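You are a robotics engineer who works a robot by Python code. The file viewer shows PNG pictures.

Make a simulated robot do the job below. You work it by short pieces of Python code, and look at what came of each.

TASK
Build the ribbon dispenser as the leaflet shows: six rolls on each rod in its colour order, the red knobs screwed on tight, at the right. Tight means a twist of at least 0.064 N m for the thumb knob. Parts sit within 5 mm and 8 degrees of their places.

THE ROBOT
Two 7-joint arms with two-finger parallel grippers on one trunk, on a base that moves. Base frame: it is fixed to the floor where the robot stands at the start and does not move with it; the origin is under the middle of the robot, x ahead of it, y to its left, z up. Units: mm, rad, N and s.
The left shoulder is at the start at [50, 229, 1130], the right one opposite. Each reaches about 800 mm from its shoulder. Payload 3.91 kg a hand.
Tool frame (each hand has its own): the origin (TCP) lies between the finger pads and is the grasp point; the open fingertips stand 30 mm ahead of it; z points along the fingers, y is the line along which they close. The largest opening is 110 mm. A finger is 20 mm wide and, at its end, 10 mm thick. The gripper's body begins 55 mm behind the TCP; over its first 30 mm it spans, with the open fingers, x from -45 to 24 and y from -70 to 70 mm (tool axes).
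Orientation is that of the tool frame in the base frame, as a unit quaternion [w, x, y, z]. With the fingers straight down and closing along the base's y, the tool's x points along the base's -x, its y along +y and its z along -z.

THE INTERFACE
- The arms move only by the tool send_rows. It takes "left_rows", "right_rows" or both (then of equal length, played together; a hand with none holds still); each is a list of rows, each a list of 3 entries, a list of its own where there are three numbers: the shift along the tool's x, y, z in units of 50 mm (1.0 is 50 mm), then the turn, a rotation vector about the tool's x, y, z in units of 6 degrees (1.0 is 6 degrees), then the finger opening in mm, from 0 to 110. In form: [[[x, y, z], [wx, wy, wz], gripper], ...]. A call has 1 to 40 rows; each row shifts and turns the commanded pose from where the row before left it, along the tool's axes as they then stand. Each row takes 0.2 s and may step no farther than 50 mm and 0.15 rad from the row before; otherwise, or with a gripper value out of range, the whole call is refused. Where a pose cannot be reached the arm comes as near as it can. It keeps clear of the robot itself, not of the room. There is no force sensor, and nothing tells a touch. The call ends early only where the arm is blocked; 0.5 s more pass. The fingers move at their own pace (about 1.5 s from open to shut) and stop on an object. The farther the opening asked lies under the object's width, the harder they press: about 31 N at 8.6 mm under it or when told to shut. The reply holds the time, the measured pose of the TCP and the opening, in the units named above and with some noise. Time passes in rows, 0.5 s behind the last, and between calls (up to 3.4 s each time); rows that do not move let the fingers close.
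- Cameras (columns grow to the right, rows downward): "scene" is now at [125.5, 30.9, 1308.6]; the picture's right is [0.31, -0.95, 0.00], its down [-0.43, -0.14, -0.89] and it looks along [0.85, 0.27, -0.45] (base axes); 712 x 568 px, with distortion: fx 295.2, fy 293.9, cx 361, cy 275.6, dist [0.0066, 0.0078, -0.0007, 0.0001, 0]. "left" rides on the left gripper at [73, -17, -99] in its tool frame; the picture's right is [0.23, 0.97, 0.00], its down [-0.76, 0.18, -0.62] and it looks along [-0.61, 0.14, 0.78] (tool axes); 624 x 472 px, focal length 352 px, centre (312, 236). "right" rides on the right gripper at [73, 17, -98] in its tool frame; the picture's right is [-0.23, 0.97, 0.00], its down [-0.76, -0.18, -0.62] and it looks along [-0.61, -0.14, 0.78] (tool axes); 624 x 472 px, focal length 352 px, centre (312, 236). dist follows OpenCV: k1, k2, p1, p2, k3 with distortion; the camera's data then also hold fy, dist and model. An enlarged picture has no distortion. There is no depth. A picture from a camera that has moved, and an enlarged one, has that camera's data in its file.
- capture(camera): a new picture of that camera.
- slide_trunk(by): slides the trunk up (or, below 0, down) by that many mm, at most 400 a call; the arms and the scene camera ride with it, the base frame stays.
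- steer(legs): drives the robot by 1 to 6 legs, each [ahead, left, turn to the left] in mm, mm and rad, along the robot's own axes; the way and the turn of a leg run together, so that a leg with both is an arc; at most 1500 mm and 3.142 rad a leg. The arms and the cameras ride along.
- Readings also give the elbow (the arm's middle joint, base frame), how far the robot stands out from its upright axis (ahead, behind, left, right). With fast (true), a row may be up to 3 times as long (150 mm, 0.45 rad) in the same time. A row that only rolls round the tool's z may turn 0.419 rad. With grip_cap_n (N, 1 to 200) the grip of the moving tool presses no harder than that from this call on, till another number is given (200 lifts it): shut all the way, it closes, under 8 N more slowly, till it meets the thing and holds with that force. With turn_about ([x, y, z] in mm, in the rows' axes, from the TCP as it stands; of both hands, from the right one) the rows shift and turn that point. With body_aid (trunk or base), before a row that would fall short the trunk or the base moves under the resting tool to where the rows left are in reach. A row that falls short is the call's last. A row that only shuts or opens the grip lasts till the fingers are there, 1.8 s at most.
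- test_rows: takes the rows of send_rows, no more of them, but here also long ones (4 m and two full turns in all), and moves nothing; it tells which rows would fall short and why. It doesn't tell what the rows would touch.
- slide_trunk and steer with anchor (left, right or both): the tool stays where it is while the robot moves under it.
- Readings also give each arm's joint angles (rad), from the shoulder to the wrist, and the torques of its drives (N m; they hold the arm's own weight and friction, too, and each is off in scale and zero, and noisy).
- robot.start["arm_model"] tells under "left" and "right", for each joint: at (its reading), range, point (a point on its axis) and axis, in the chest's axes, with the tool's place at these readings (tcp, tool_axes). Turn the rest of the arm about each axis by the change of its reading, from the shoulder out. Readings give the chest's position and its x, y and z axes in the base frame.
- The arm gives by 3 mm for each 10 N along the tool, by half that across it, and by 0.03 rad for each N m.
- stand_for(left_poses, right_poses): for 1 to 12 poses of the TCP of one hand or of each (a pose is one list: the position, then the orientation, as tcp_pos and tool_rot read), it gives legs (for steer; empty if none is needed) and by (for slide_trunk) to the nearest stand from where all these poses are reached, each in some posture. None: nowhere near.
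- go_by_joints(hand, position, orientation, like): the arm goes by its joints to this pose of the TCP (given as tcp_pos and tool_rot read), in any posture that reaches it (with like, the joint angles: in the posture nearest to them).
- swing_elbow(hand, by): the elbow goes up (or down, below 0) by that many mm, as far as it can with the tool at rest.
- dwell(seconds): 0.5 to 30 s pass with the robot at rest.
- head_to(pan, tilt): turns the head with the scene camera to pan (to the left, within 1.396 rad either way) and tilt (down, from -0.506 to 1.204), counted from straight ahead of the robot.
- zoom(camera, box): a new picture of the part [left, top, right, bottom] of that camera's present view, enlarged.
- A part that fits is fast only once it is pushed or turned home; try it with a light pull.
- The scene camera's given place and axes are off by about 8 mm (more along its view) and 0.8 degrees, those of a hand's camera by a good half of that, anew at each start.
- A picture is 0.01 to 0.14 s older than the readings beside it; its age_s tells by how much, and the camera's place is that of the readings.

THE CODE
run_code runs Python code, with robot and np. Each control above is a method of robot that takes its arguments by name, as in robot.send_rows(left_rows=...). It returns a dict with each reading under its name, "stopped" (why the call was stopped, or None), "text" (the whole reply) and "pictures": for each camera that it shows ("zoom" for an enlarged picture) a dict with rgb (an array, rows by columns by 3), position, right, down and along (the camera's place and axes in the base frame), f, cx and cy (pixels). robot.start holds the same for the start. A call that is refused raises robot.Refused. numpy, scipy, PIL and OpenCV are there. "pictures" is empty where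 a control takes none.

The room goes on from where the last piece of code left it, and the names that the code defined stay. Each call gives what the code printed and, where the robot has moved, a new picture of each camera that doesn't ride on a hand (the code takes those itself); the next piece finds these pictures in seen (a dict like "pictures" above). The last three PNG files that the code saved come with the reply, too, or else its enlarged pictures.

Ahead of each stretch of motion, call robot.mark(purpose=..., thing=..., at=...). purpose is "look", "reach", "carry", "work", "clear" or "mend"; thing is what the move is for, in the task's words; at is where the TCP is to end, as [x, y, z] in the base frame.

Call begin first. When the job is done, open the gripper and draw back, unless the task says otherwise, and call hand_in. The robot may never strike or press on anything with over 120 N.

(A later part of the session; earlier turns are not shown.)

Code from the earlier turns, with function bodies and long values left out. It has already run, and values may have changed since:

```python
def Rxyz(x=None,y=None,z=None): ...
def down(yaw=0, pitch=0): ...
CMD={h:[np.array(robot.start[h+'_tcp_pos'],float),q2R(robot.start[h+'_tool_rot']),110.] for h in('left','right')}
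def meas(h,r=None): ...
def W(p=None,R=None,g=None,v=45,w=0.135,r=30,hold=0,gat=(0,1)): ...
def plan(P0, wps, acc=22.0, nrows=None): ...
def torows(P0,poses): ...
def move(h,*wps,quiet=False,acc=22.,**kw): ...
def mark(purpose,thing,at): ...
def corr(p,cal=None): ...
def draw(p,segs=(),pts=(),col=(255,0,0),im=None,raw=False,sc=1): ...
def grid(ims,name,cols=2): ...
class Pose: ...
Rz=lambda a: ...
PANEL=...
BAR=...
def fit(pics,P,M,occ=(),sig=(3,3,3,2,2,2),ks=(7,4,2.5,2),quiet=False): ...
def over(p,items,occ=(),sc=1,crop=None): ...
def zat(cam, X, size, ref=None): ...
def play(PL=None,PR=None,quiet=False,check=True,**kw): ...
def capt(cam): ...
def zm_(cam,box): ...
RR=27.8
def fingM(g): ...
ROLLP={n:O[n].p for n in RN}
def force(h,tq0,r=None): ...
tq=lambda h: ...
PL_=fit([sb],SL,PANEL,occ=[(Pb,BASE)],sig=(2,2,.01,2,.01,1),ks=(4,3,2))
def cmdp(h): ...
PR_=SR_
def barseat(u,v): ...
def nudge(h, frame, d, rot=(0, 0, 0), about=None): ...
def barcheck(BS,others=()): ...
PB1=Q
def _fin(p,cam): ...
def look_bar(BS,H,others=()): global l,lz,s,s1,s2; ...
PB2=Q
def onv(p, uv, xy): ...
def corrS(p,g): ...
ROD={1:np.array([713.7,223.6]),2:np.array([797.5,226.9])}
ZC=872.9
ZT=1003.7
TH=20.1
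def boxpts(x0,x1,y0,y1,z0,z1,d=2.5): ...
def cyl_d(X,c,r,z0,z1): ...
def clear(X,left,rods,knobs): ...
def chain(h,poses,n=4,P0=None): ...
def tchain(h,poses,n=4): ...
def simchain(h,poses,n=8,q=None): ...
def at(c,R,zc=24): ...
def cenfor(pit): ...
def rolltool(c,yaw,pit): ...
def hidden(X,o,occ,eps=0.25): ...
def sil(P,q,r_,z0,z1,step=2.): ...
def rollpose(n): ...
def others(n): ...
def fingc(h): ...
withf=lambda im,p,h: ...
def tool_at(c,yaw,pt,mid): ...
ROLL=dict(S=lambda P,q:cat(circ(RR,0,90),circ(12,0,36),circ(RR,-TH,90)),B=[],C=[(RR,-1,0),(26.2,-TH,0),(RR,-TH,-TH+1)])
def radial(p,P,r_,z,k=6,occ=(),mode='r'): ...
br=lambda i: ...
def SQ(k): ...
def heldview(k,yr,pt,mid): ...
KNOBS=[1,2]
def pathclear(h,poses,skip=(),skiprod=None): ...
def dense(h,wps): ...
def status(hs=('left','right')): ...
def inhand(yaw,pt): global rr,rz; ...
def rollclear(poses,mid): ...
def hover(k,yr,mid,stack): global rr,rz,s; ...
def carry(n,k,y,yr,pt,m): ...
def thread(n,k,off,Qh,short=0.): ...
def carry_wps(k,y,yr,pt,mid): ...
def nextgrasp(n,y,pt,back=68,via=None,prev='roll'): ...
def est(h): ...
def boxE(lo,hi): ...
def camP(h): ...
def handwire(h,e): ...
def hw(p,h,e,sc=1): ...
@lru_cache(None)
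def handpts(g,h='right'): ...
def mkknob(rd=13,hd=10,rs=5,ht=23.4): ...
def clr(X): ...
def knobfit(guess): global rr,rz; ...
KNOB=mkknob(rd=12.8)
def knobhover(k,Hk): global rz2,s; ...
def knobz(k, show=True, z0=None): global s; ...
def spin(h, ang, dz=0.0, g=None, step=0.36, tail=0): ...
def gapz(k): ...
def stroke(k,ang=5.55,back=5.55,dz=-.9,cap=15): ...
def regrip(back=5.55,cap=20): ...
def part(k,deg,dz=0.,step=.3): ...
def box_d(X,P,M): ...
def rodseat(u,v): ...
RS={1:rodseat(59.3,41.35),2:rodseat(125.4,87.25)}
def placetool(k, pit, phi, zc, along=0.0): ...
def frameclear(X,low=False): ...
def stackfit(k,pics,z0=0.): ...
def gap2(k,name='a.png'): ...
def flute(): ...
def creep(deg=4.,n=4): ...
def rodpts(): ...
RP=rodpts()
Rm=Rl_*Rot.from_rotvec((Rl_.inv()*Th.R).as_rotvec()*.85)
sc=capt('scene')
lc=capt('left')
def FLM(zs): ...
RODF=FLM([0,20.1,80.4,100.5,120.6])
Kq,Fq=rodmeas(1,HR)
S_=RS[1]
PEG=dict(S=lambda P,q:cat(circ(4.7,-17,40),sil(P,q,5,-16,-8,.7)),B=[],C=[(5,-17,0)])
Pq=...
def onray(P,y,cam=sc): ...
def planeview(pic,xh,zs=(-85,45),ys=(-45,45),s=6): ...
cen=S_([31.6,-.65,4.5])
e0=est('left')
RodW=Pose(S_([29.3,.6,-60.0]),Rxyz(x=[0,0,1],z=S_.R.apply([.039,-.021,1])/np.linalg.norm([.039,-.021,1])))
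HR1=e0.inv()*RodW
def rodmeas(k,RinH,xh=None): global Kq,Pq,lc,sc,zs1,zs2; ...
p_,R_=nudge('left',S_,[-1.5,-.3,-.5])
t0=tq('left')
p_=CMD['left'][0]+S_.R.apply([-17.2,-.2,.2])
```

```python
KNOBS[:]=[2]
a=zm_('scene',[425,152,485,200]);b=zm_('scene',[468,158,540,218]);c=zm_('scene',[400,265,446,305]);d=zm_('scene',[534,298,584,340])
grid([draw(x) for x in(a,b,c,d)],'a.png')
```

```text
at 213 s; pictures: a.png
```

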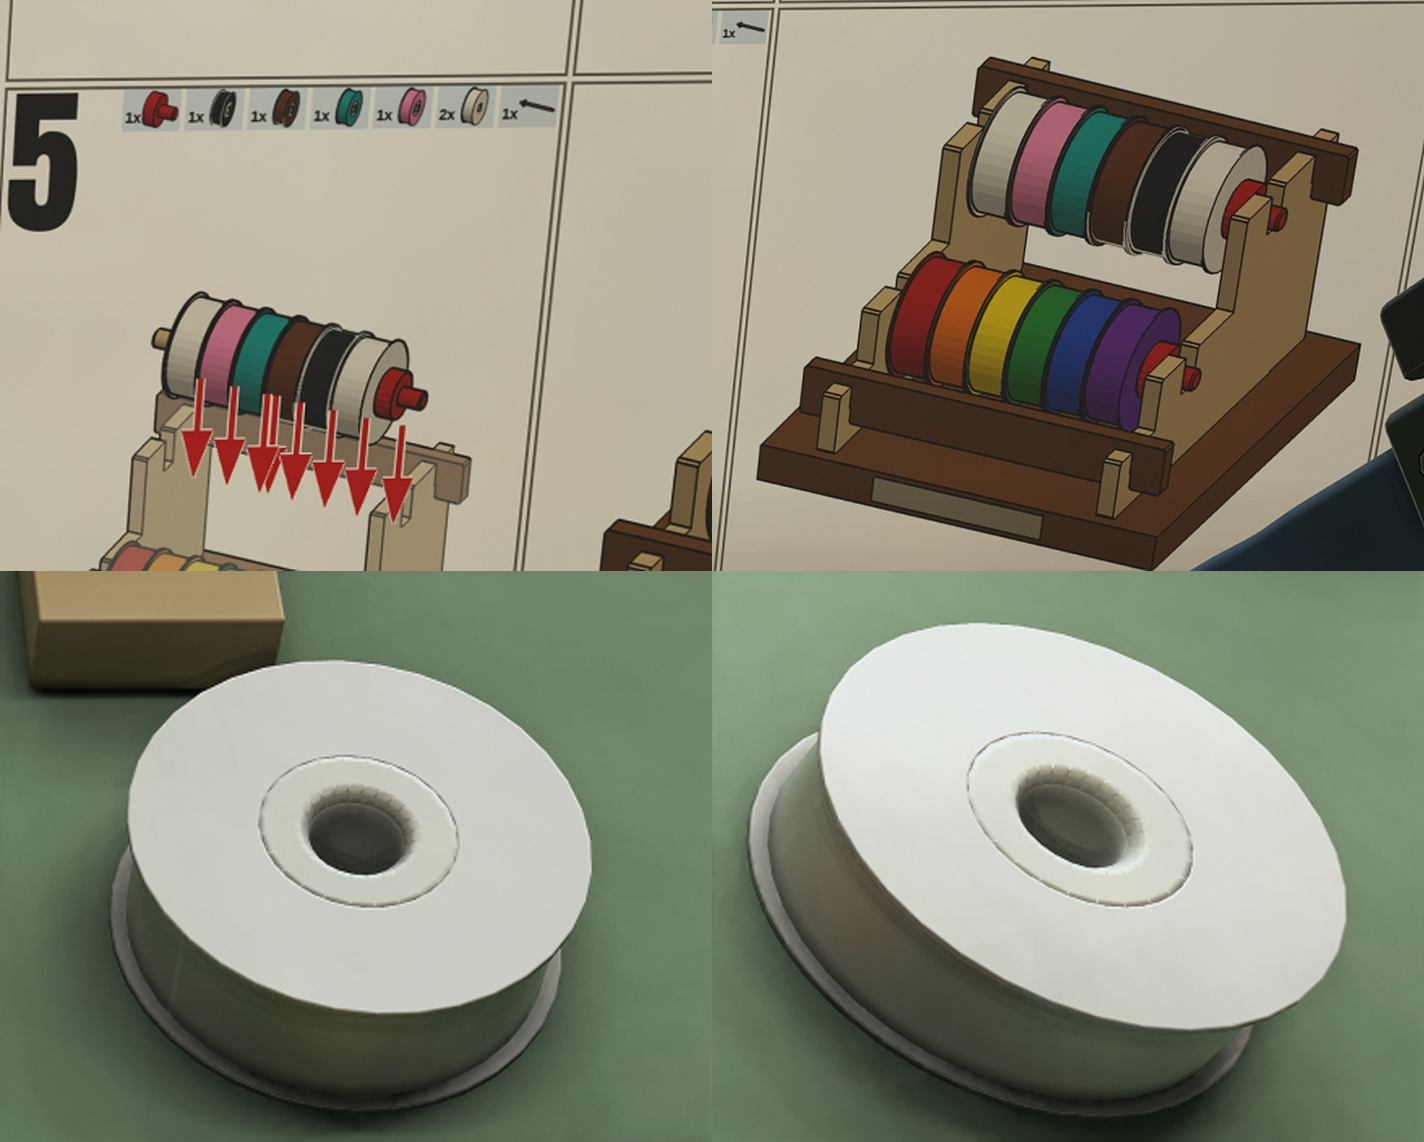

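```python
pL,RL=CMD['left'][:2];zt=RL.apply([0,0,1])
G2=down(-55,72);g2p=np.array([*ROD[2][:2],934.6])-G2.apply([0,0,23.5])
wait=g2p-G2.apply([0,0,185])+[0,0,10];print(g2p,wait)
g0=CMD['left'][2];CMD['left'][2]=62
wl=[W(pL-zt*22+[0,0,22],v=16,r=12),W(pL-zt*40+[0,0,75],v=35,r=30),W([690,470,1035],Rm,r=40),W(wait,G2,70,hold=1)]
PL1=plan(CMD['left'],wl);CMD['left'][2]=g0
for a in PL1:
    XL=a[0]+a[1].apply(handpts(round(a[2]),'left'))
    print(np.round(a[0]),{k:round(float(v),1) for k,v in frameclear(XL,low=True).items()})
Tg=rolltool([*ROLLP['white1'][:2],866.0],20,40)
wr=[W(Tg.p+[0,0,62],Tg.R,66,r=32),W(Tg.p,v=20,hold=1)]
pathclear('right',dense('right',wr));PR1=plan(CMD['right'],wr);print(len(PL1),len(PR1),Tg)
print(robot.test_rows(left_rows=torows(CMD['left'],PL1))['text'],robot.test_rows(right_rows=torows(CMD['right'],PR1))['text'])
```

```text
[784.68 245.21 941.86] [ 683.76  389.33 1009.03]
[698. 599. 931.] {'L': 56.3, 'R': 10.9, 'rear': 28.8, 'front': 19.5, 'base': 35.8, 'low': 1.7}
[700. 597. 946.] {'L': 59.6, 'R': 25.4, 'rear': 32.5, 'front': 34.8, 'base': 51.1, 'low': 5.4}
[702. 594. 967.] {'L': 62.7, 'R': 43.3, 'rear': 44.2, 'front': 55.6, 'base': 72.1, 'low': 18.7}
[ 704.  591. 1001.] {'L': 66.7, 'R': 53.1, 'rear': 52.3, 'front': 89.0, 'base': 105.7, 'low': 47.2}
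[ 704.  570. 1029.] {'L': 95.8, 'R': 46.9, 'rear': 66.5, 'front': 116.1, 'base': 134.4, 'low': 72.6}
[ 698.  527. 1032.] {'L': 138.0, 'R': 38.3, 'rear': 77.2, 'front': 117.8, 'base': 138.8, 'low': 77.6}
[ 692.  485. 1034.] {'L': 180.3, 'R': 52.7, 'rear': 88.6, 'front': 121.4, 'base': 143.3, 'low': 91.3}
[ 690.  464. 1033.] {'L': 202.7, 'R': 67.3, 'rear': 96.5, 'front': 123.2, 'base': 144.8, 'low': 104.0}
[ 689.  456. 1031.] {'L': 206.6, 'R': 73.8, 'rear': 99.9, 'front': 123.4, 'base': 144.7, 'low': 109.7}
[ 688.  449. 1028.] {'L': 198.0, 'R': 80.7, 'rear': 103.5, 'front': 125.5, 'base': 145.5, 'low': 115.9}
[ 688.  442. 1026.] {'L': 190.7, 'R': 88.1, 'rear': 107.9, 'front': 129.4, 'base': 147.1, 'low': 122.6}
[ 687.  434. 1024.] {'L': 184.0, 'R': 95.4, 'rear': 112.7, 'front': 134.8, 'base': 149.5, 'low': 129.5}
[ 687.  427. 1021.] {'L': 179.7, 'R': 99.2, 'rear': 116.2, 'front': 139.5, 'base': 152.6, 'low': 135.7}
[ 686.  420. 1019.] {'L': 172.4, 'R': 98.4, 'rear': 119.5, 'front': 141.1, 'base': 156.2, 'low': 122.3}
[ 686.  412. 1016.] {'L': 167.4, 'R': 93.5, 'rear': 122.9, 'front': 124.2, 'base': 155.2, 'low': 110.7}
[ 685.  405. 1014.] {'L': 167.5, 'R': 89.7, 'rear': 123.6, 'front': 108.2, 'base': 137.3, 'low': 102.0}
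[ 684.  397. 1012.] {'L': 173.0, 'R': 87.5, 'rear': 124.1, 'front': 93.4, 'base': 118.9, 'low': 97.3}
[ 684.  392. 1010.] {'L': 163.0, 'R': 82.8, 'rear': 125.3, 'front': 83.6, 'base': 105.3, 'low': 96.6}
[ 684.  389. 1009.] {'L': 159.6, 'R': 79.4, 'rear': 126.0, 'front': 80.4, 'base': 100.1, 'low': 97.2}
clear [('mat', 5.2), ('white1', 5.2), ('black', 31.7), ('hold1', 34.0), ('hold2', 103.2)]
19 8 P[646.17 198.83 887.81] rpy[-180.   40. -160.]
every row is in reach every row is in reach
at 213 s; pictures: scene
```

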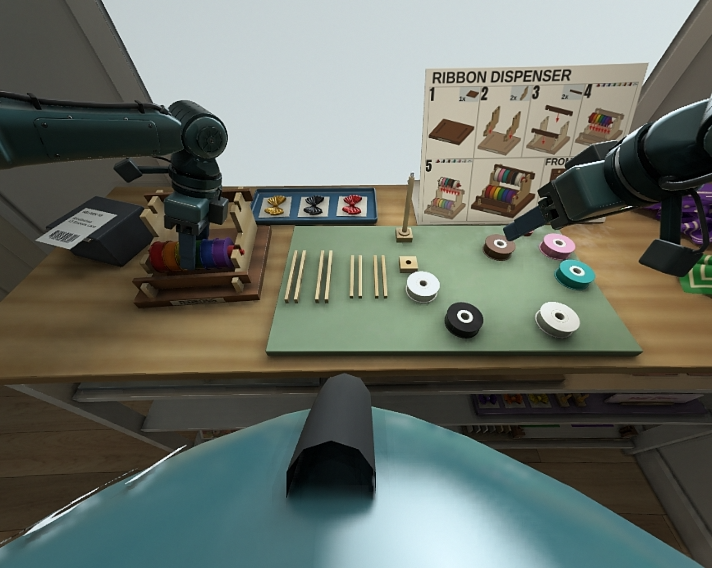

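```python
RODPTS=RP;RP={k:Pose([*ROD[k],ZC],Rz(0)) for k in(1,2)}
import types
mine={'Th','Rm','hov','R1','Q0','Q1','Q2','Q3','Q4','Q5','S_','G2','HR','RODP','z1','zl','zp','it','oc','img','PEG','Pq','Lh','Bh','cen','wl','wr','wait','PL1','PR1','a','b','c','d','e','o','q','t','n','g0','t0','XL','XS','XR','eL','axr','Rw','Kq','Fq','Tg','zt','pL','RL','P0','Q','i','y'}
import dis as _dis
def gl(co):
    s_={x.argval for x in _dis.get_instructions(co) if x.opname=='LOAD_GLOBAL'}
    for c_ in co.co_consts:
        if isinstance(c_,types.CodeType): s_|=gl(c_)
    return s_
for nm,f in list(globals().items()):
    if isinstance(f,types.FunctionType) and f.__globals__ is globals() and gl(f.__code__)&mine: print(nm,gl(f.__code__)&mine)
g0=CMD['left'][2];CMD['left'][2]=63
wl=[W(pL-zt*34,v=18,r=14),W(pL-zt*45+[0,0,72],v=35,r=30),W([690,470,1035],Rm,r=40),W(wait,G2,70,hold=1)]
PL1=plan(CMD['left'],wl);dd=dense('left',wl);CMD['left'][2]=g0
cl=[frameclear(a[0]+a[1].apply(handpts(round(a[2]),'left')),low=True) for a in dd];print({k:round(min(float(c[k]) for c in cl),1) for k in cl[0]})
```

```text
rodmeas {'Pq', 'PEG', 'Kq'}
onray {'S_'}
planeview {'S_'}
{'L': 54.0, 'R': 5.0, 'rear': 26.9, 'front': 6.5, 'base': 22.6, 'low': 3.5}
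at 213 s; pictures: none, as the robot has not moved
```

```python
mark('clear','rod with six rolls',wait)
move('left',W(g=63,hold=1),quiet=True)
play(PL=PL1,PR=[list(CMD['right'])]*(len(PL1)-len(PR1))+PR1) if False else None
play(PL=PL1[:5]+PL1[5:],PR=[list(CMD['right'])]*(len(PL1)-len(PR1))+PR1)
mark('reach','white roll',Tg.p)
rr=capt('right');e=est('right');P=Pose([*ROLLP['white1'][:2],866+TH/2-.5],Rz(20))
Q=fit([rr],P,ROLL,occ=[(e,fingM(meas('right')[2]))],sig=(3,3,2,.1,.1,.01),ks=(10,6,4,2));print(e.inv()(Q([0,0,-TH/2])),cenfor(40))
sc=capt('scene');z1=zat('scene',[RS[1].p],150,sc)
grid([over(rr,[(Q,ROLL)]),draw(z1)],'a.png')
```

```text
left t 218.1 cmd [ 683.76  389.33 1009.03] err [ 0.84 -0.63  1.77] fk [1.71 0.63 0.45] rot [ 0.03 -0.38 -0.24] open 70.1 | q [1.381, 1.026, -1.567, 2.115, 0.986, -0.248, 0.433] tq [10.11, 0.92, 5.74, 1.11, 0.1, 0.94, -0.13]
right t 218.1 cmd [646.17 198.83 887.81] err [ 0.93 -0.13  2.59] fk [ 0.33 -0.22  3.33] rot [0.14 0.25 0.04] open 65.4 | q [1.613, 0.787, -1.979, 2.274, -2.534, 1.1, -1.649] tq [9.92, -0.45, 4.99, 0.58, -0.44, -0.18, 0.11]
fit dx [ 1.36 -0.29 -0.4  -0.   -0.02  0.  ] n [98] med 0.28 P[658.47 203.   875.15] rpy[-0.   -0.02 20.  ]
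[ 5.72 -0.17 26.49] [ 5.11  0.   24.18]
at 218 s; pictures: scene, a.png
```

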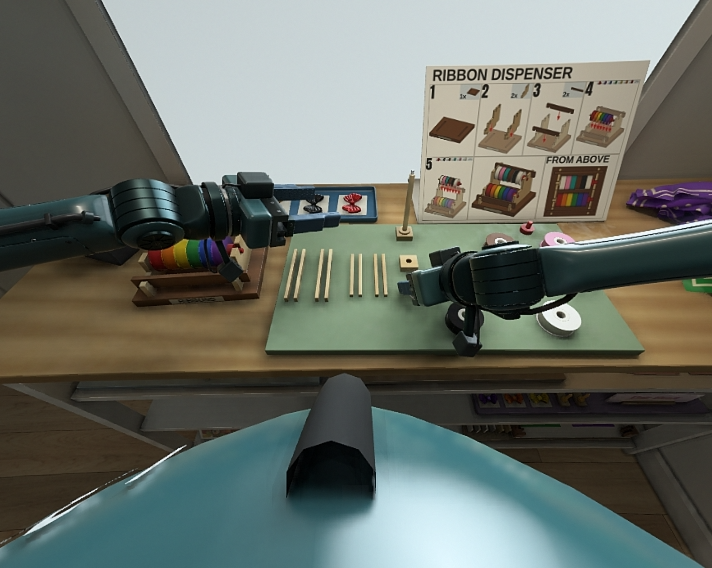

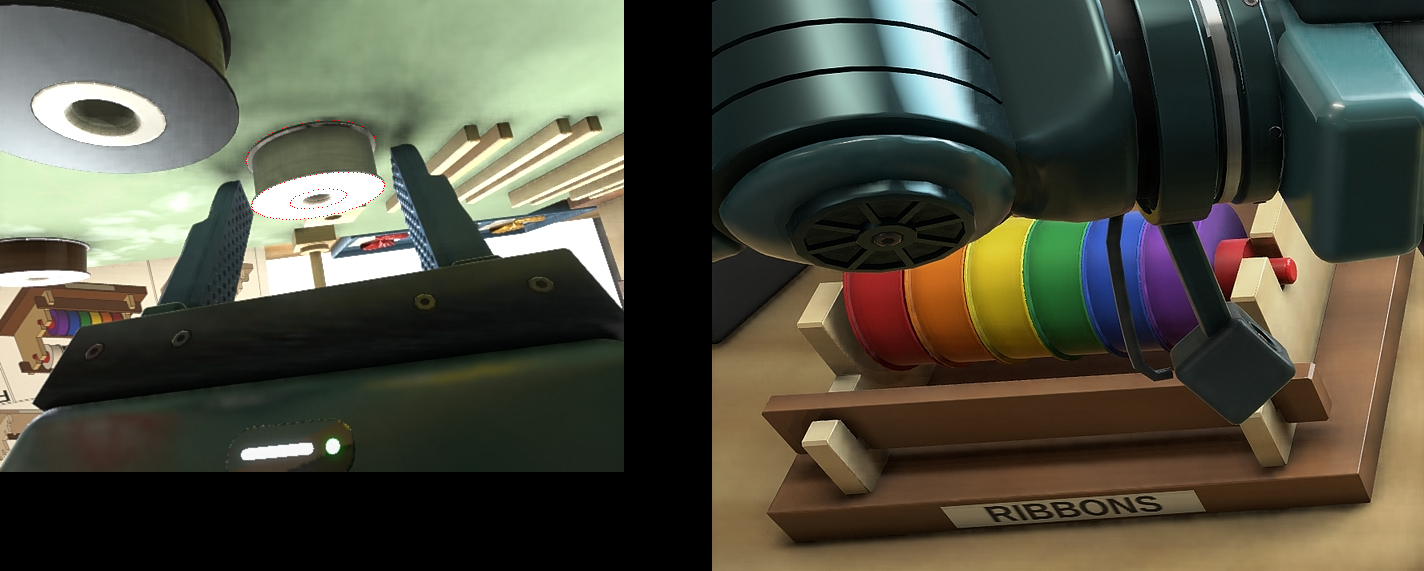

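```python
p,R=CMD['right'][:2]
move('right',W(p+R.apply([.4,0,1.3]),g=40,hold=1),grip_cap_n=12)
m=inhand(20,40)
```

```text
right t 219.3 cmd [646.66 199.01 886.56] err [0.54 0.19 2.74] fk [0.14 0.24 3.38] rot [0.14 0.25 0.04] open 53.2 | q [1.609, 0.785, -1.979, 2.271, -2.538, 1.098, -1.649] tq [9.61, -0.88, 4.73, 0.87, -0.39, -0.12, 0.14]
fit dx [ 0.56 -0.15 -0.4   0.05 -0.21  0.  ] n [122] med 0.23 P[658.33 203.19 875.23] rpy[ 0.05 -0.21 20.  ]
in hand: mid [ 5.23 -0.15 25.25] want [ 5.11  0.   24.18]
at 219 s; pictures: scene, a.png
```

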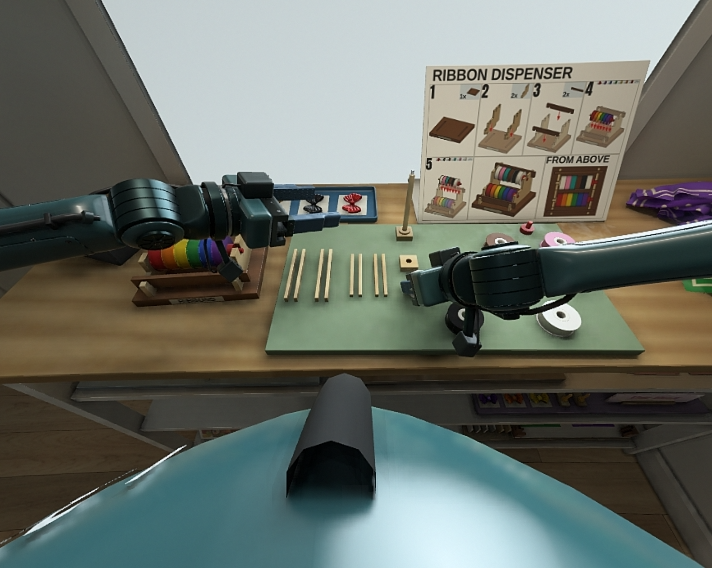

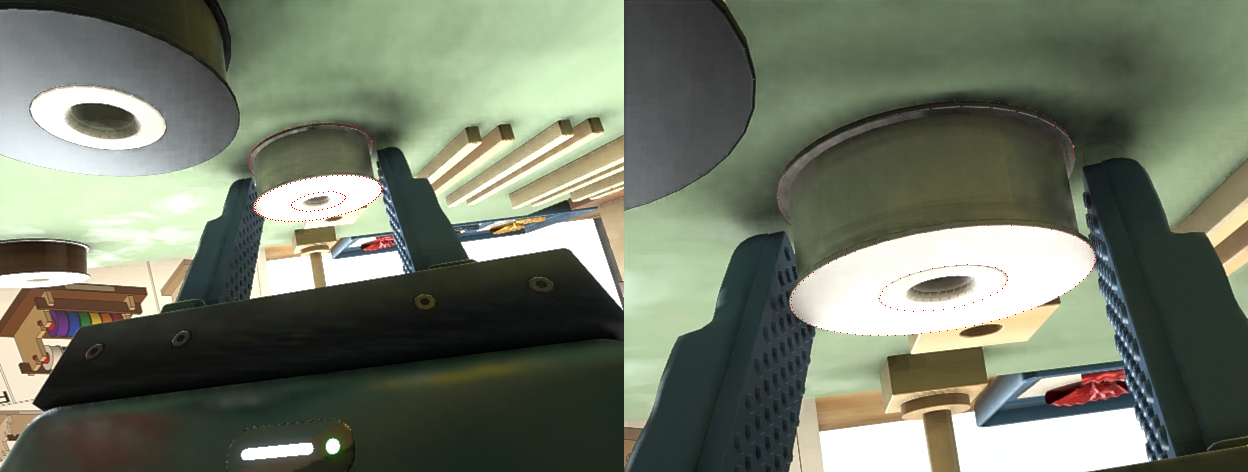

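```python
mid=np.array([m[0],-.3,m[2]])
Ta=tool_at([*ROD[2],ZT+TH/2+5],20,40,mid);Tb=tool_at([*ROD[2],ZC+TH/2],20,40,mid)
t=tchain('right',[Ta,Tb]);print(t)
pathclear('right',[[Tb.p,Tb.R,66]],skip=['white1'])
assert 'every row' in t
off,dis,Qh=carry('white1',2,20,20,40,m)
```

```text
every row is in reach
clear [('rod2', 11.3), ('hold2', 12.9), ('mat', 20.6), ('leaflet', 41.3), ('hold1', 48.9)]
clear [('mat', 8.9), ('rod2', 17.2), ('hold1', 28.0), ('black', 34.5), ('leaflet', 70.8)]
roll to rods 5.6
right t 221.4 cmd [ 785.91  223.   1041.46] err [ 0.59 -1.    4.14] fk [-0.94  0.15  2.74] rot [ 0.03 -0.4  -0.03] open 52.5 | q [1.885, 0.611, -1.789, 1.752, -1.887, 1.03, -2.178] tq [12.96, -0.05, 5.8, -1.32, -0.43, -0.48, 0.21]
roll P[ 798.37  226.7  1030.7 ] rpy[-0.3  -0.78 20.  ] mid [ 4.93 -0.22 25.85] | off hand [0.42 0.85] scene [-1.37  0.19] | rod h [798.09 225.84] s [797.49 226.6 ]
at 221 s; pictures: scene, a.png
```

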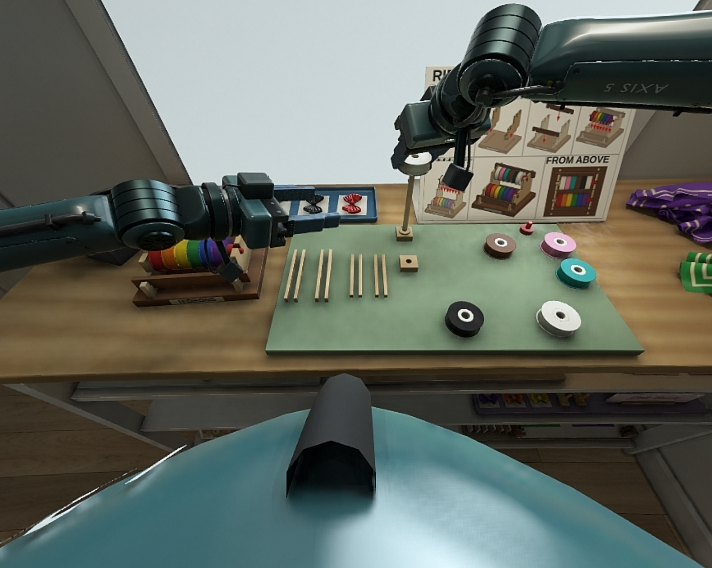

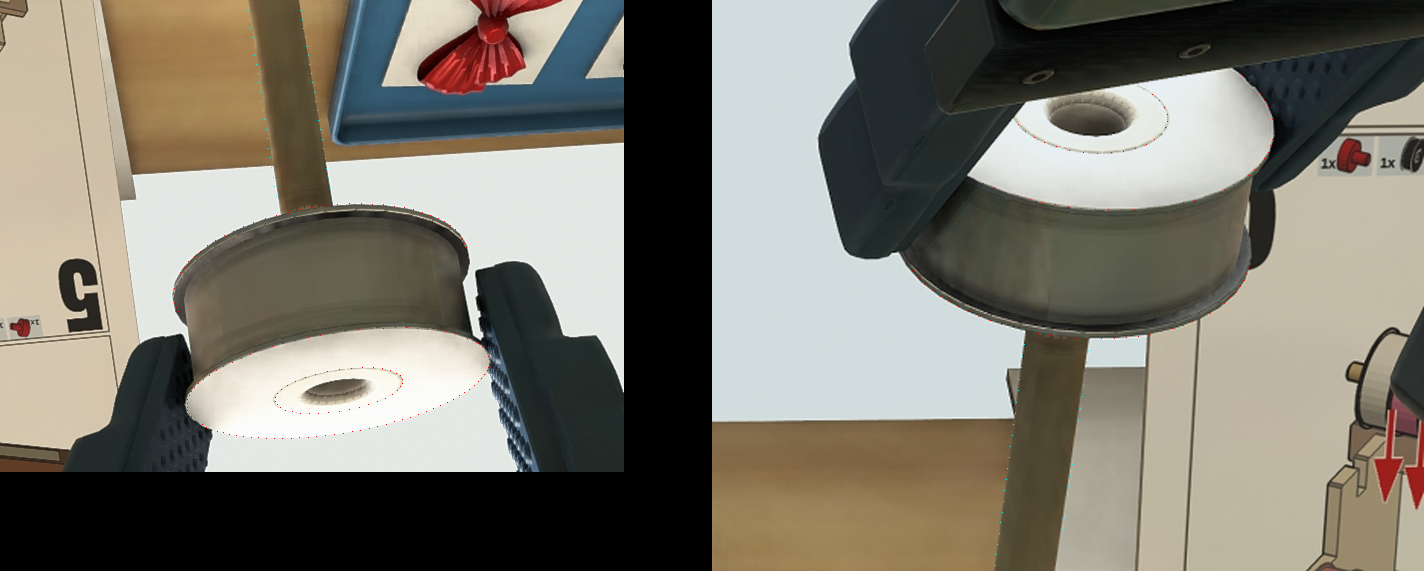

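```python
thread('white1',2,off*.65,Qh)
rr=capt('right');sc=capt('scene');grid([draw(rr),draw(zat('scene',[[*ROD[2],930]],130,sc))],'a.png')
```

```text
right t 223.2 cmd [786.22 222.66 904.06] err [ 0.28 -1.06  2.84] fk [0.09 0.54 3.07] rot [ 0.14 -0.38  0.01] open 52.5 | q [1.644, 0.585, -1.913, 1.737, -2.234, 0.862, -1.974] tq [11.88, -0.93, 4.98, -0.45, -0.14, -0.05, 0.2]
F [-2.57  1.69 -1.12 -0.56 -0.07 -0.45]
at 223 s; pictures: scene, a.png
```

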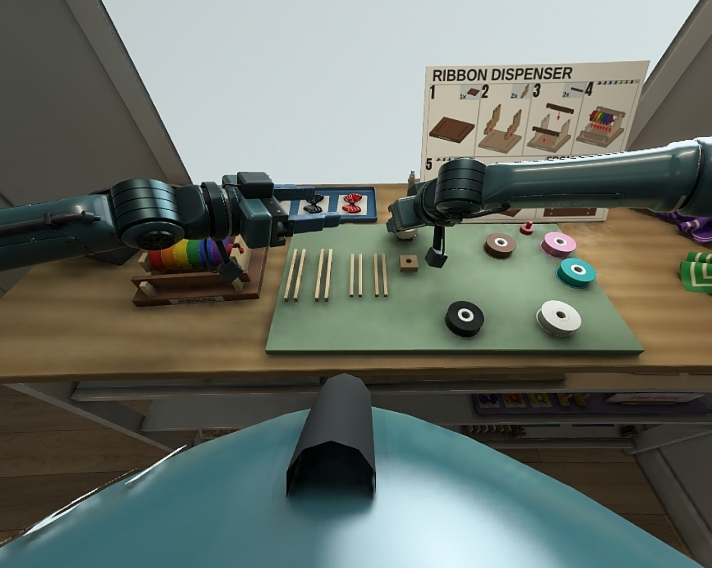

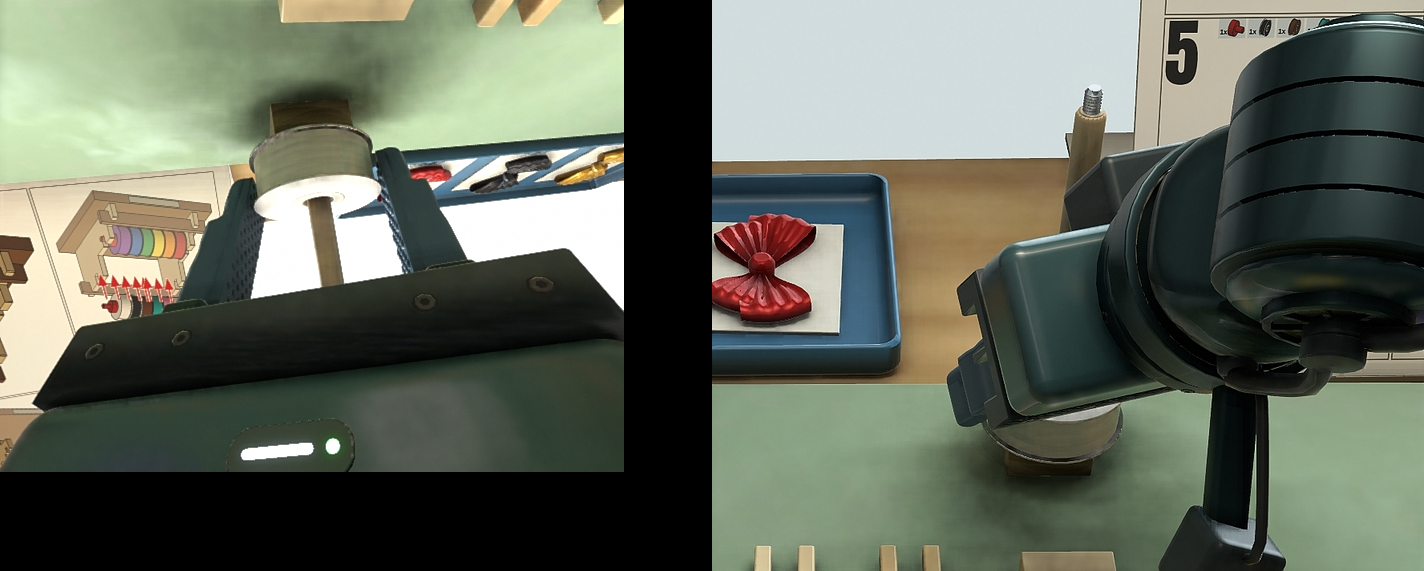

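```python
m=nextgrasp('pink',10,40,back=66,prev='white')
```

```text
clear [('stack2', 5.1), ('mat', 5.2), ('pink', 5.2), ('rod2', 11.1), ('hold2', 12.3)]
right t 227.7 cmd [757.76 -72.81 887.81] err [0.94 0.31 0.89] fk [1.17 1.86 0.18] rot [ 0.39 -0.11  0.02] open 53.2 | q [1.71, 1.279, -2.046, 1.772, -1.993, 0.593, -2.538] tq [9.25, -1.51, 5.82, 0.07, -0.2, -0.46, 0.21]
fit dx [-1.38 -0.11  0.42  0.15  0.03  0.  ] n [108] med 0.13 P[768.38 -70.83 876.46] rpy[ 0.15  0.03 10.  ]
in hand: mid [ 6.22 -0.08 23.34] want [ 5.11  0.   24.18]
at 228 s; pictures: scene, a.png
```

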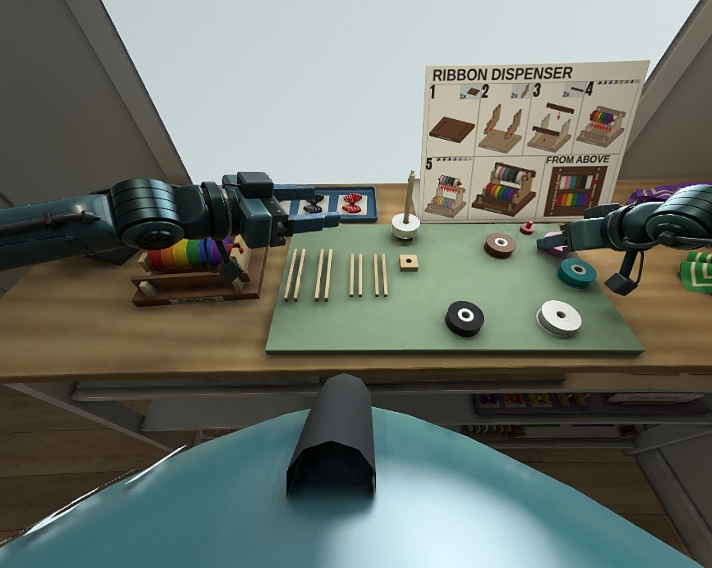

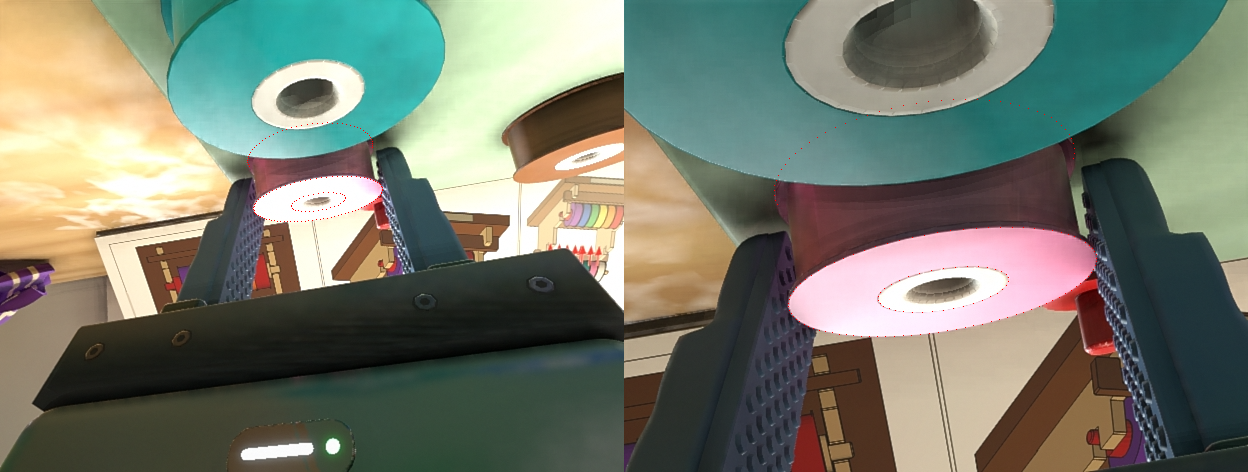

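```python
m=(m+np.array([5.1,0,25]))/2   # the lower flange was hidden in this fit
off,dis,Qh=carry('pink',2,10,20,40,m)
if np.linalg.norm(off)<2.5 and dis<3: thread('pink',2,off*.65,Qh)
```

```text
clear [('mat', 10.2), ('rod2', 16.9), ('teal', 28.7), ('kn2', 31.1), ('brown', 54.0)]
roll to rods 5.6
right t 230.3 cmd [ 786.87  223.35 1040.9 ] err [ 0.73 -0.55  2.3 ] fk [ 2.02 -1.12  2.56] rot [ 0.22 -0.22  0.04] open 52.0 | q [1.902, 0.606, -1.82, 1.745, -1.876, 1.004, -2.173] tq [12.72, -0.28, 5.76, -1.47, -0.26, -0.51, 0.16]
roll P[ 798.64  226.97 1029.73] rpy[ 0.07 -0.25 20.  ] mid [ 5.24 -0.29 24.89] | off hand [ 1.12 -0.3 ] scene [-0.7  -0.94] | rod h [797.56 227.29] s [797.62 226.96]
right t 232.1 cmd [786.73 223.75 924.57] err [-1.03 -0.75  3.63] fk [-2.52 -0.24  0.91] rot [ 0.14 -0.38  0.01] open 52.0 | q [1.696, 0.585, -1.925, 1.751, -2.183, 0.867, -1.983] tq [12.36, -0.85, 5.53, -0.39, -0.24, -0.3, 0.2]
F [-4.12  0.62 -0.16 -0.23 -0.58 -0.4 ]
at 232 s; pictures: scene, a.png
```

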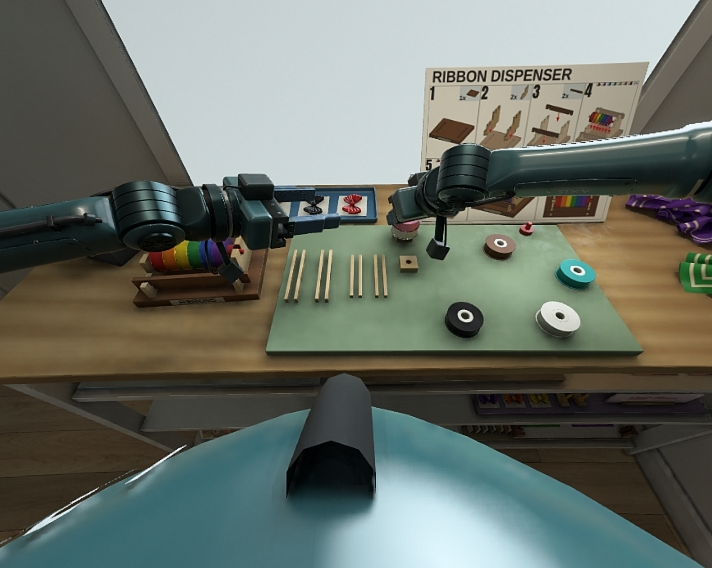

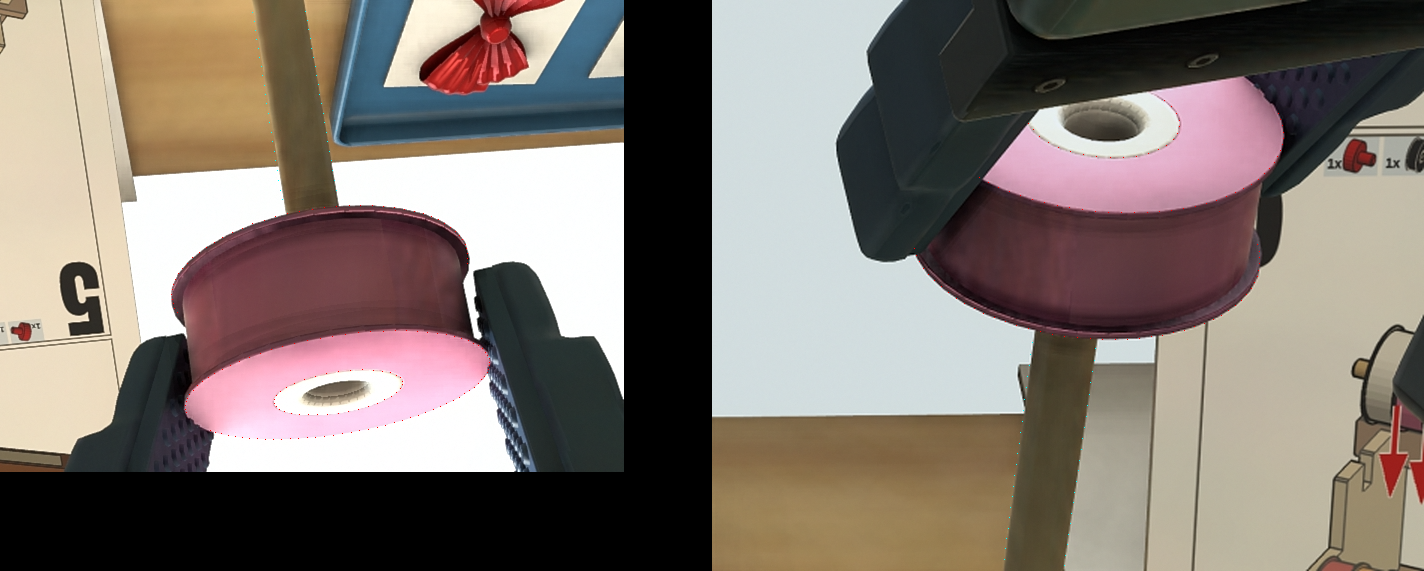

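```python
m=nextgrasp('teal',8,24,back=66,prev='pink')
```

```text
clear [('stack2', 4.5), ('mat', 5.2), ('teal', 5.2), ('rod2', 10.3), ('hold2', 28.1)]
right t 236.5 cmd [692.36 -72.91 889.87] err [-0.86 -0.19  1.53] fk [0.73 0.51 3.11] rot [ 0.21 -0.16 -0.11] open 52.8 | q [1.812, 1.356, -2.063, 1.906, -1.822, 0.934, -2.609] tq [7.43, -2.95, 5.67, 0.1, -0.09, -0.45, 0.12]
fit dx [ 1.41 -0.16 -0.9  -0.3   0.08  0.  ] n [135] med 0.16 P[696.45 -72.46 875.42] rpy[-0.3   0.08  8.  ]
in hand: mid [ 6.21 -0.21 24.91] want [ 6.91  0.   23.06]
at 237 s; pictures: scene, a.png
```

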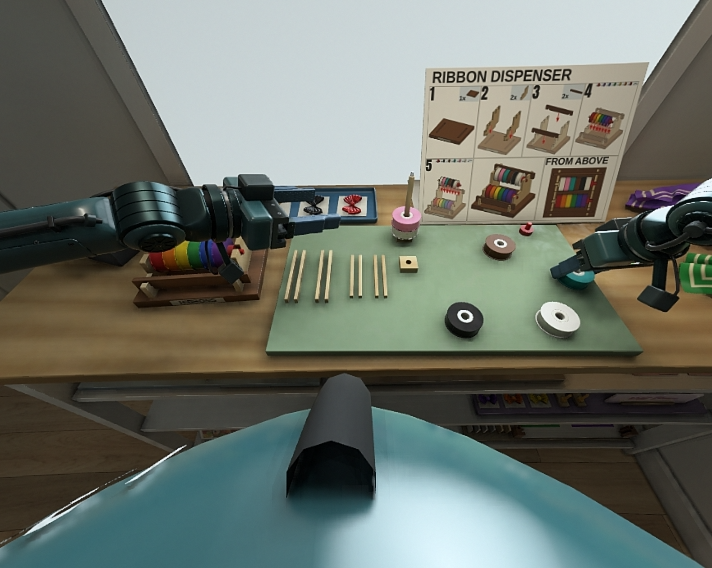

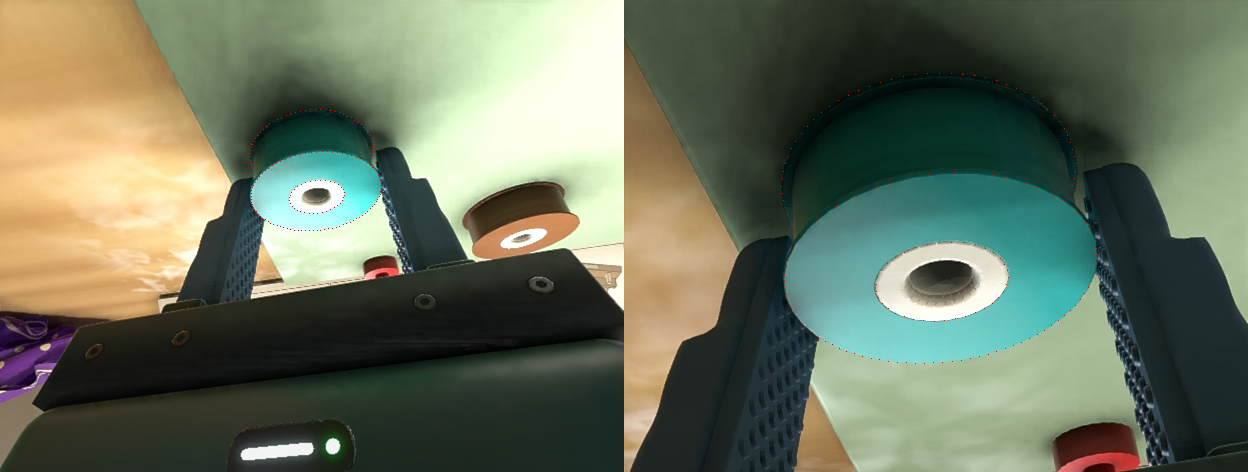

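```python
off,dis,Qh=carry('teal',2,8,10,24,m)
Tb=tool_at([*ROD[2],ZC+2.5*TH+1],10,24,m);c=pathclear('right',[[Tb.p,Tb.R,53]],skip=['teal'])
if np.linalg.norm(off)<2.5 and dis<3 and c['rod2']>2: thread('teal',2,off*.65,Qh,short=1.2)
```

```text
clear [('mat', 10.2), ('rod2', 17.5), ('leaflet', 63.0), ('white2', 63.5), ('brown', 67.5)]
roll to rods 5.6
right t 239.3 cmd [ 793.06  226.42 1044.03] err [1.24 0.18 3.37] fk [ 2.56 -0.48  3.36] rot [-0.15 -0.23  0.17] open 52.0 | q [1.95, 0.426, -1.847, 1.464, -1.546, 1.227, -2.239] tq [13.95, 0.21, 5.28, -1.35, -0.26, -0.38, 0.17]
roll P[ 798.73  227.21 1030.  ] rpy[-0.93 -0.3  10.  ] mid [ 5.87 -0.28 25.61] | off hand [-0.91  0.53] scene [0.13 0.37] | rod h [799.72 226.53] s [797.75 226.86]
clear [('stack2', 4.9), ('rod2', 5.2), ('hold2', 49.1), ('leaflet', 50.5), ('mat', 62.4)]
right t 241.0 cmd [793.32 226.13 948.73] err [ 1.28 -2.03  2.17] fk [ 2.05 -1.41  1.71] rot [-0.12 -0.23  0.06] open 52.0 | q [1.813, 0.424, -1.948, 1.508, -1.691, 1.065, -2.136] tq [14.33, -0.54, 5.37, -1.53, -0.17, -0.19, 0.09]
F [ 1.79  1.82  0.77 -0.47  0.57 -0.08]
at 241 s; pictures: scene, a.png
```

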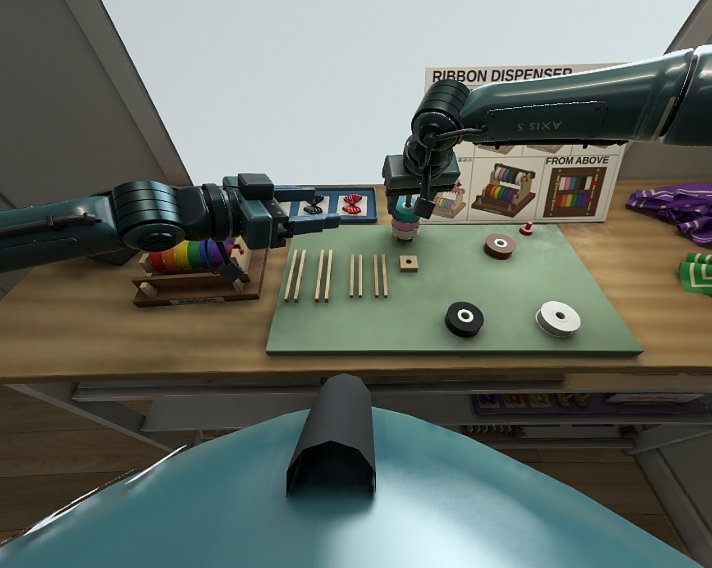

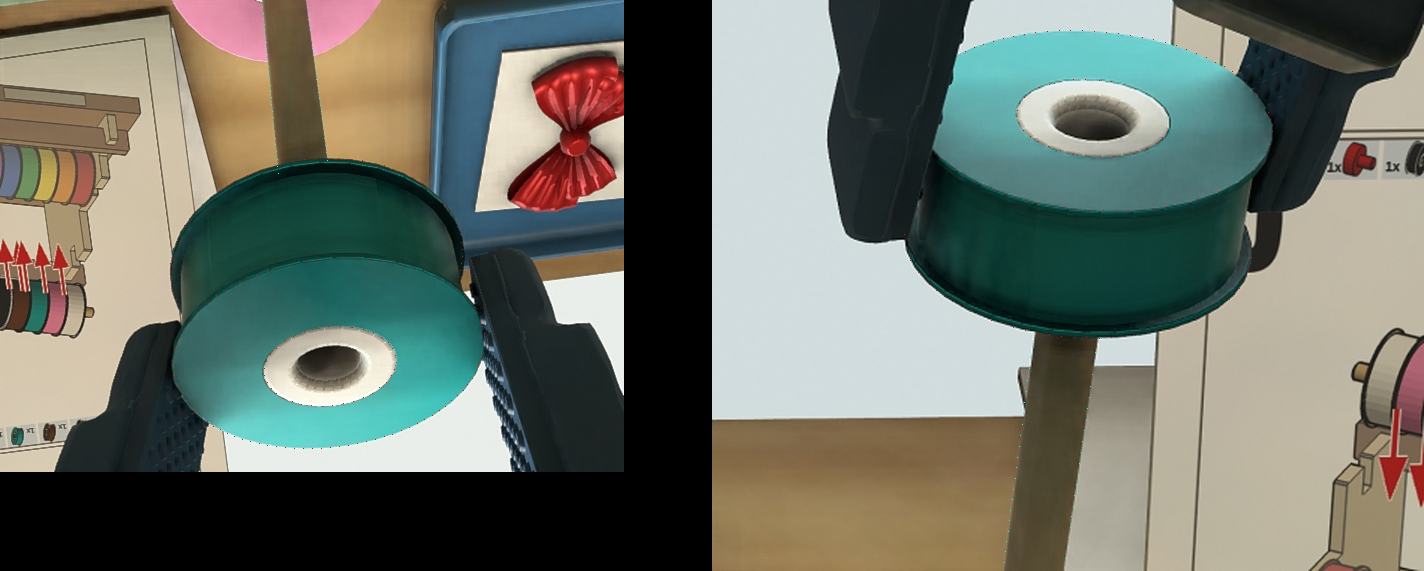

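```python
m=nextgrasp('brown',10,24,back=92,prev='teal')
```

```text
clear [('rod2', 4.5), ('stack2', 5.2), ('mat', 5.2), ('brown', 5.2), ('kn2', 35.3)]
right t 245.4 cmd [760.63  42.62 889.87] err [0.97 1.58 2.73] fk [0.2  0.71 1.67] rot [-0.16 -0.12  0.17] open 51.7 | q [1.775, 0.93, -2.054, 1.742, -1.81, 0.913, -2.367] tq [11.86, -1.97, 5.5, -0.48, -0.11, -0.34, 0.17]
fit dx [ 0.66 -0.17 -0.54 -0.03  0.14  0.  ] n [139] med 0.17 P[764.86  43.83 876.38] rpy[-0.03  0.14 10.  ]
in hand: mid [ 6.76 -0.17 24.27] want [ 6.91  0.   23.06]
at 245 s; pictures: scene, a.png
```

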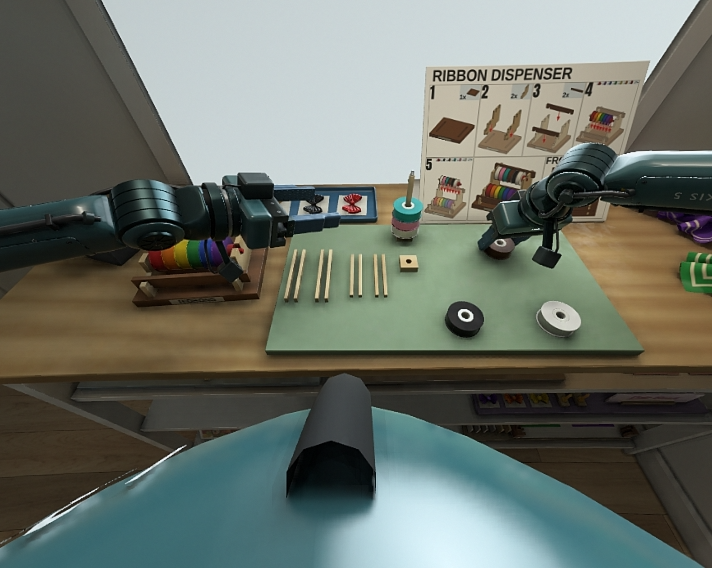

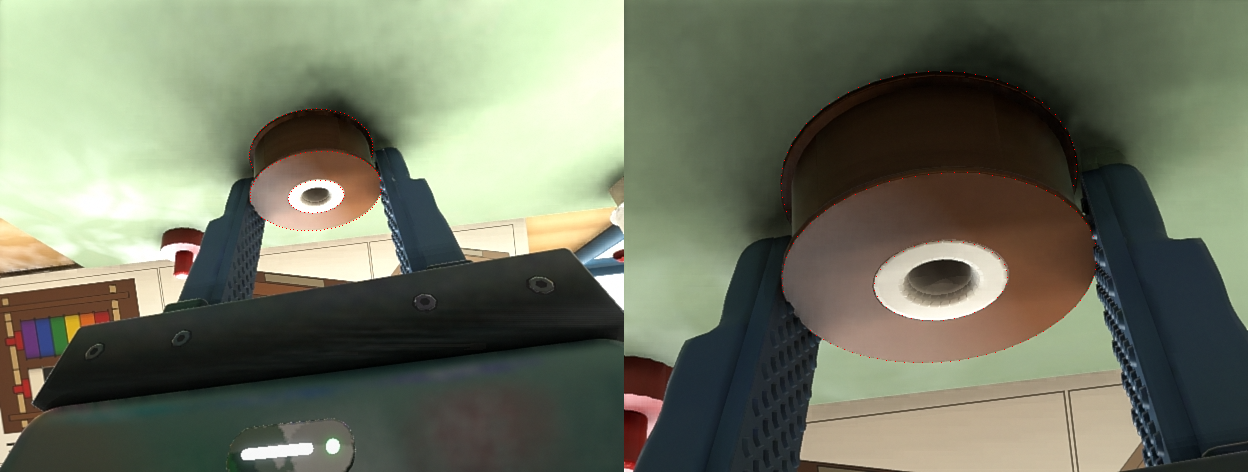

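```python
rrb=rr
off,dis,Qh=carry('brown',2,10,10,24,m)
if np.linalg.norm(off)<2.5 and dis<3: thread('brown',2,off*.65,Qh)
```

```text
clear [('mat', 10.2), ('rod2', 17.3), ('kn2', 46.5), ('leaflet', 61.9), ('stack2', 76.4)]
roll to rods 5.6
right t 247.7 cmd [ 793.81  226.55 1043.67] err [-0.41 -0.75  2.83] fk [-0.14 -0.16  2.74] rot [-0.15 -0.23  0.17] open 51.0 | q [1.963, 0.428, -1.866, 1.475, -1.532, 1.215, -2.236] tq [13.65, 0.2, 5.22, -1.86, -0.18, -0.32, 0.13]
roll P[ 797.91  226.62 1029.8 ] rpy[-0.16 -0.13 10.  ] mid [ 6.43 -0.27 24.88] | off hand [-0.95 -0.04] scene [-0.61 -0.66] | rod h [798.89 226.64] s [797.79 226.99]
right t 249.1 cmd [794.32 226.78 967.46] err [-0.02 -1.88  1.94] fk [ 0.64 -1.18  3.81] rot [-0.15 -0.23  0.17] open 51.0 | q [1.845, 0.431, -1.927, 1.513, -1.66, 1.098, -2.155] tq [14.23, -0.78, 5.49, -2.1, -0.11, -0.22, 0.09]
F [ 2.16  2.51  1.03 -0.52  0.58 -0.14]
at 249 s; pictures: scene, a.png
```

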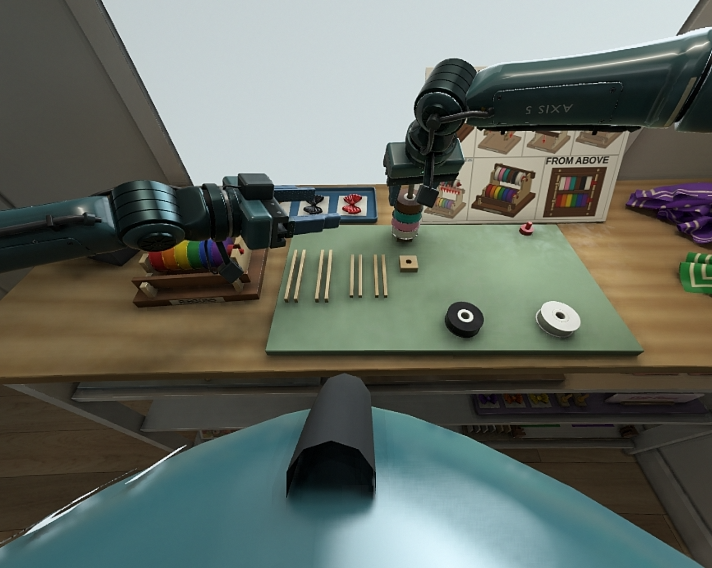

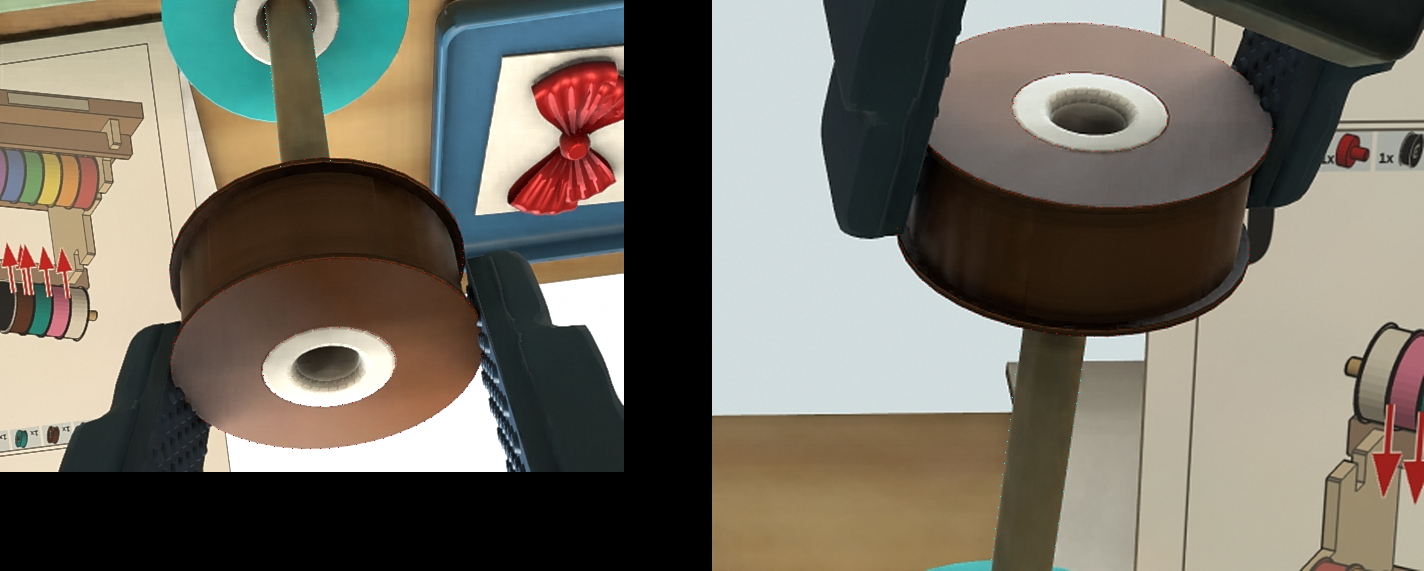

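```python
m=nextgrasp('black',10,24,back=78,prev='brown')
```

```text
clear [('stack2', 4.8), ('mat', 5.2), ('black', 5.2), ('rod2', 21.2), ('leaflet', 49.9)]
right t 253.5 cmd [588.22 143.52 889.87] err [ 0.38 -1.12  1.33] fk [1.5  0.21 2.27] rot [-0.12 -0.23  0.06] open 52.4 | q [1.85, 0.867, -2.147, 2.395, -2.171, 1.145, -1.602] tq [9.05, -0.83, 3.94, 0.62, -0.26, -0.05, 0.15]
fit dx [-0.45 -0.17 -0.79 -0.25  0.03  0.  ] n [138] med 0.17 P[591.11 143.2  875.43] rpy[-0.25  0.03 10.  ]
in hand: mid [ 7.85 -0.21 24.05] want [ 6.91  0.   23.06]
at 254 s; pictures: scene, a.png
```

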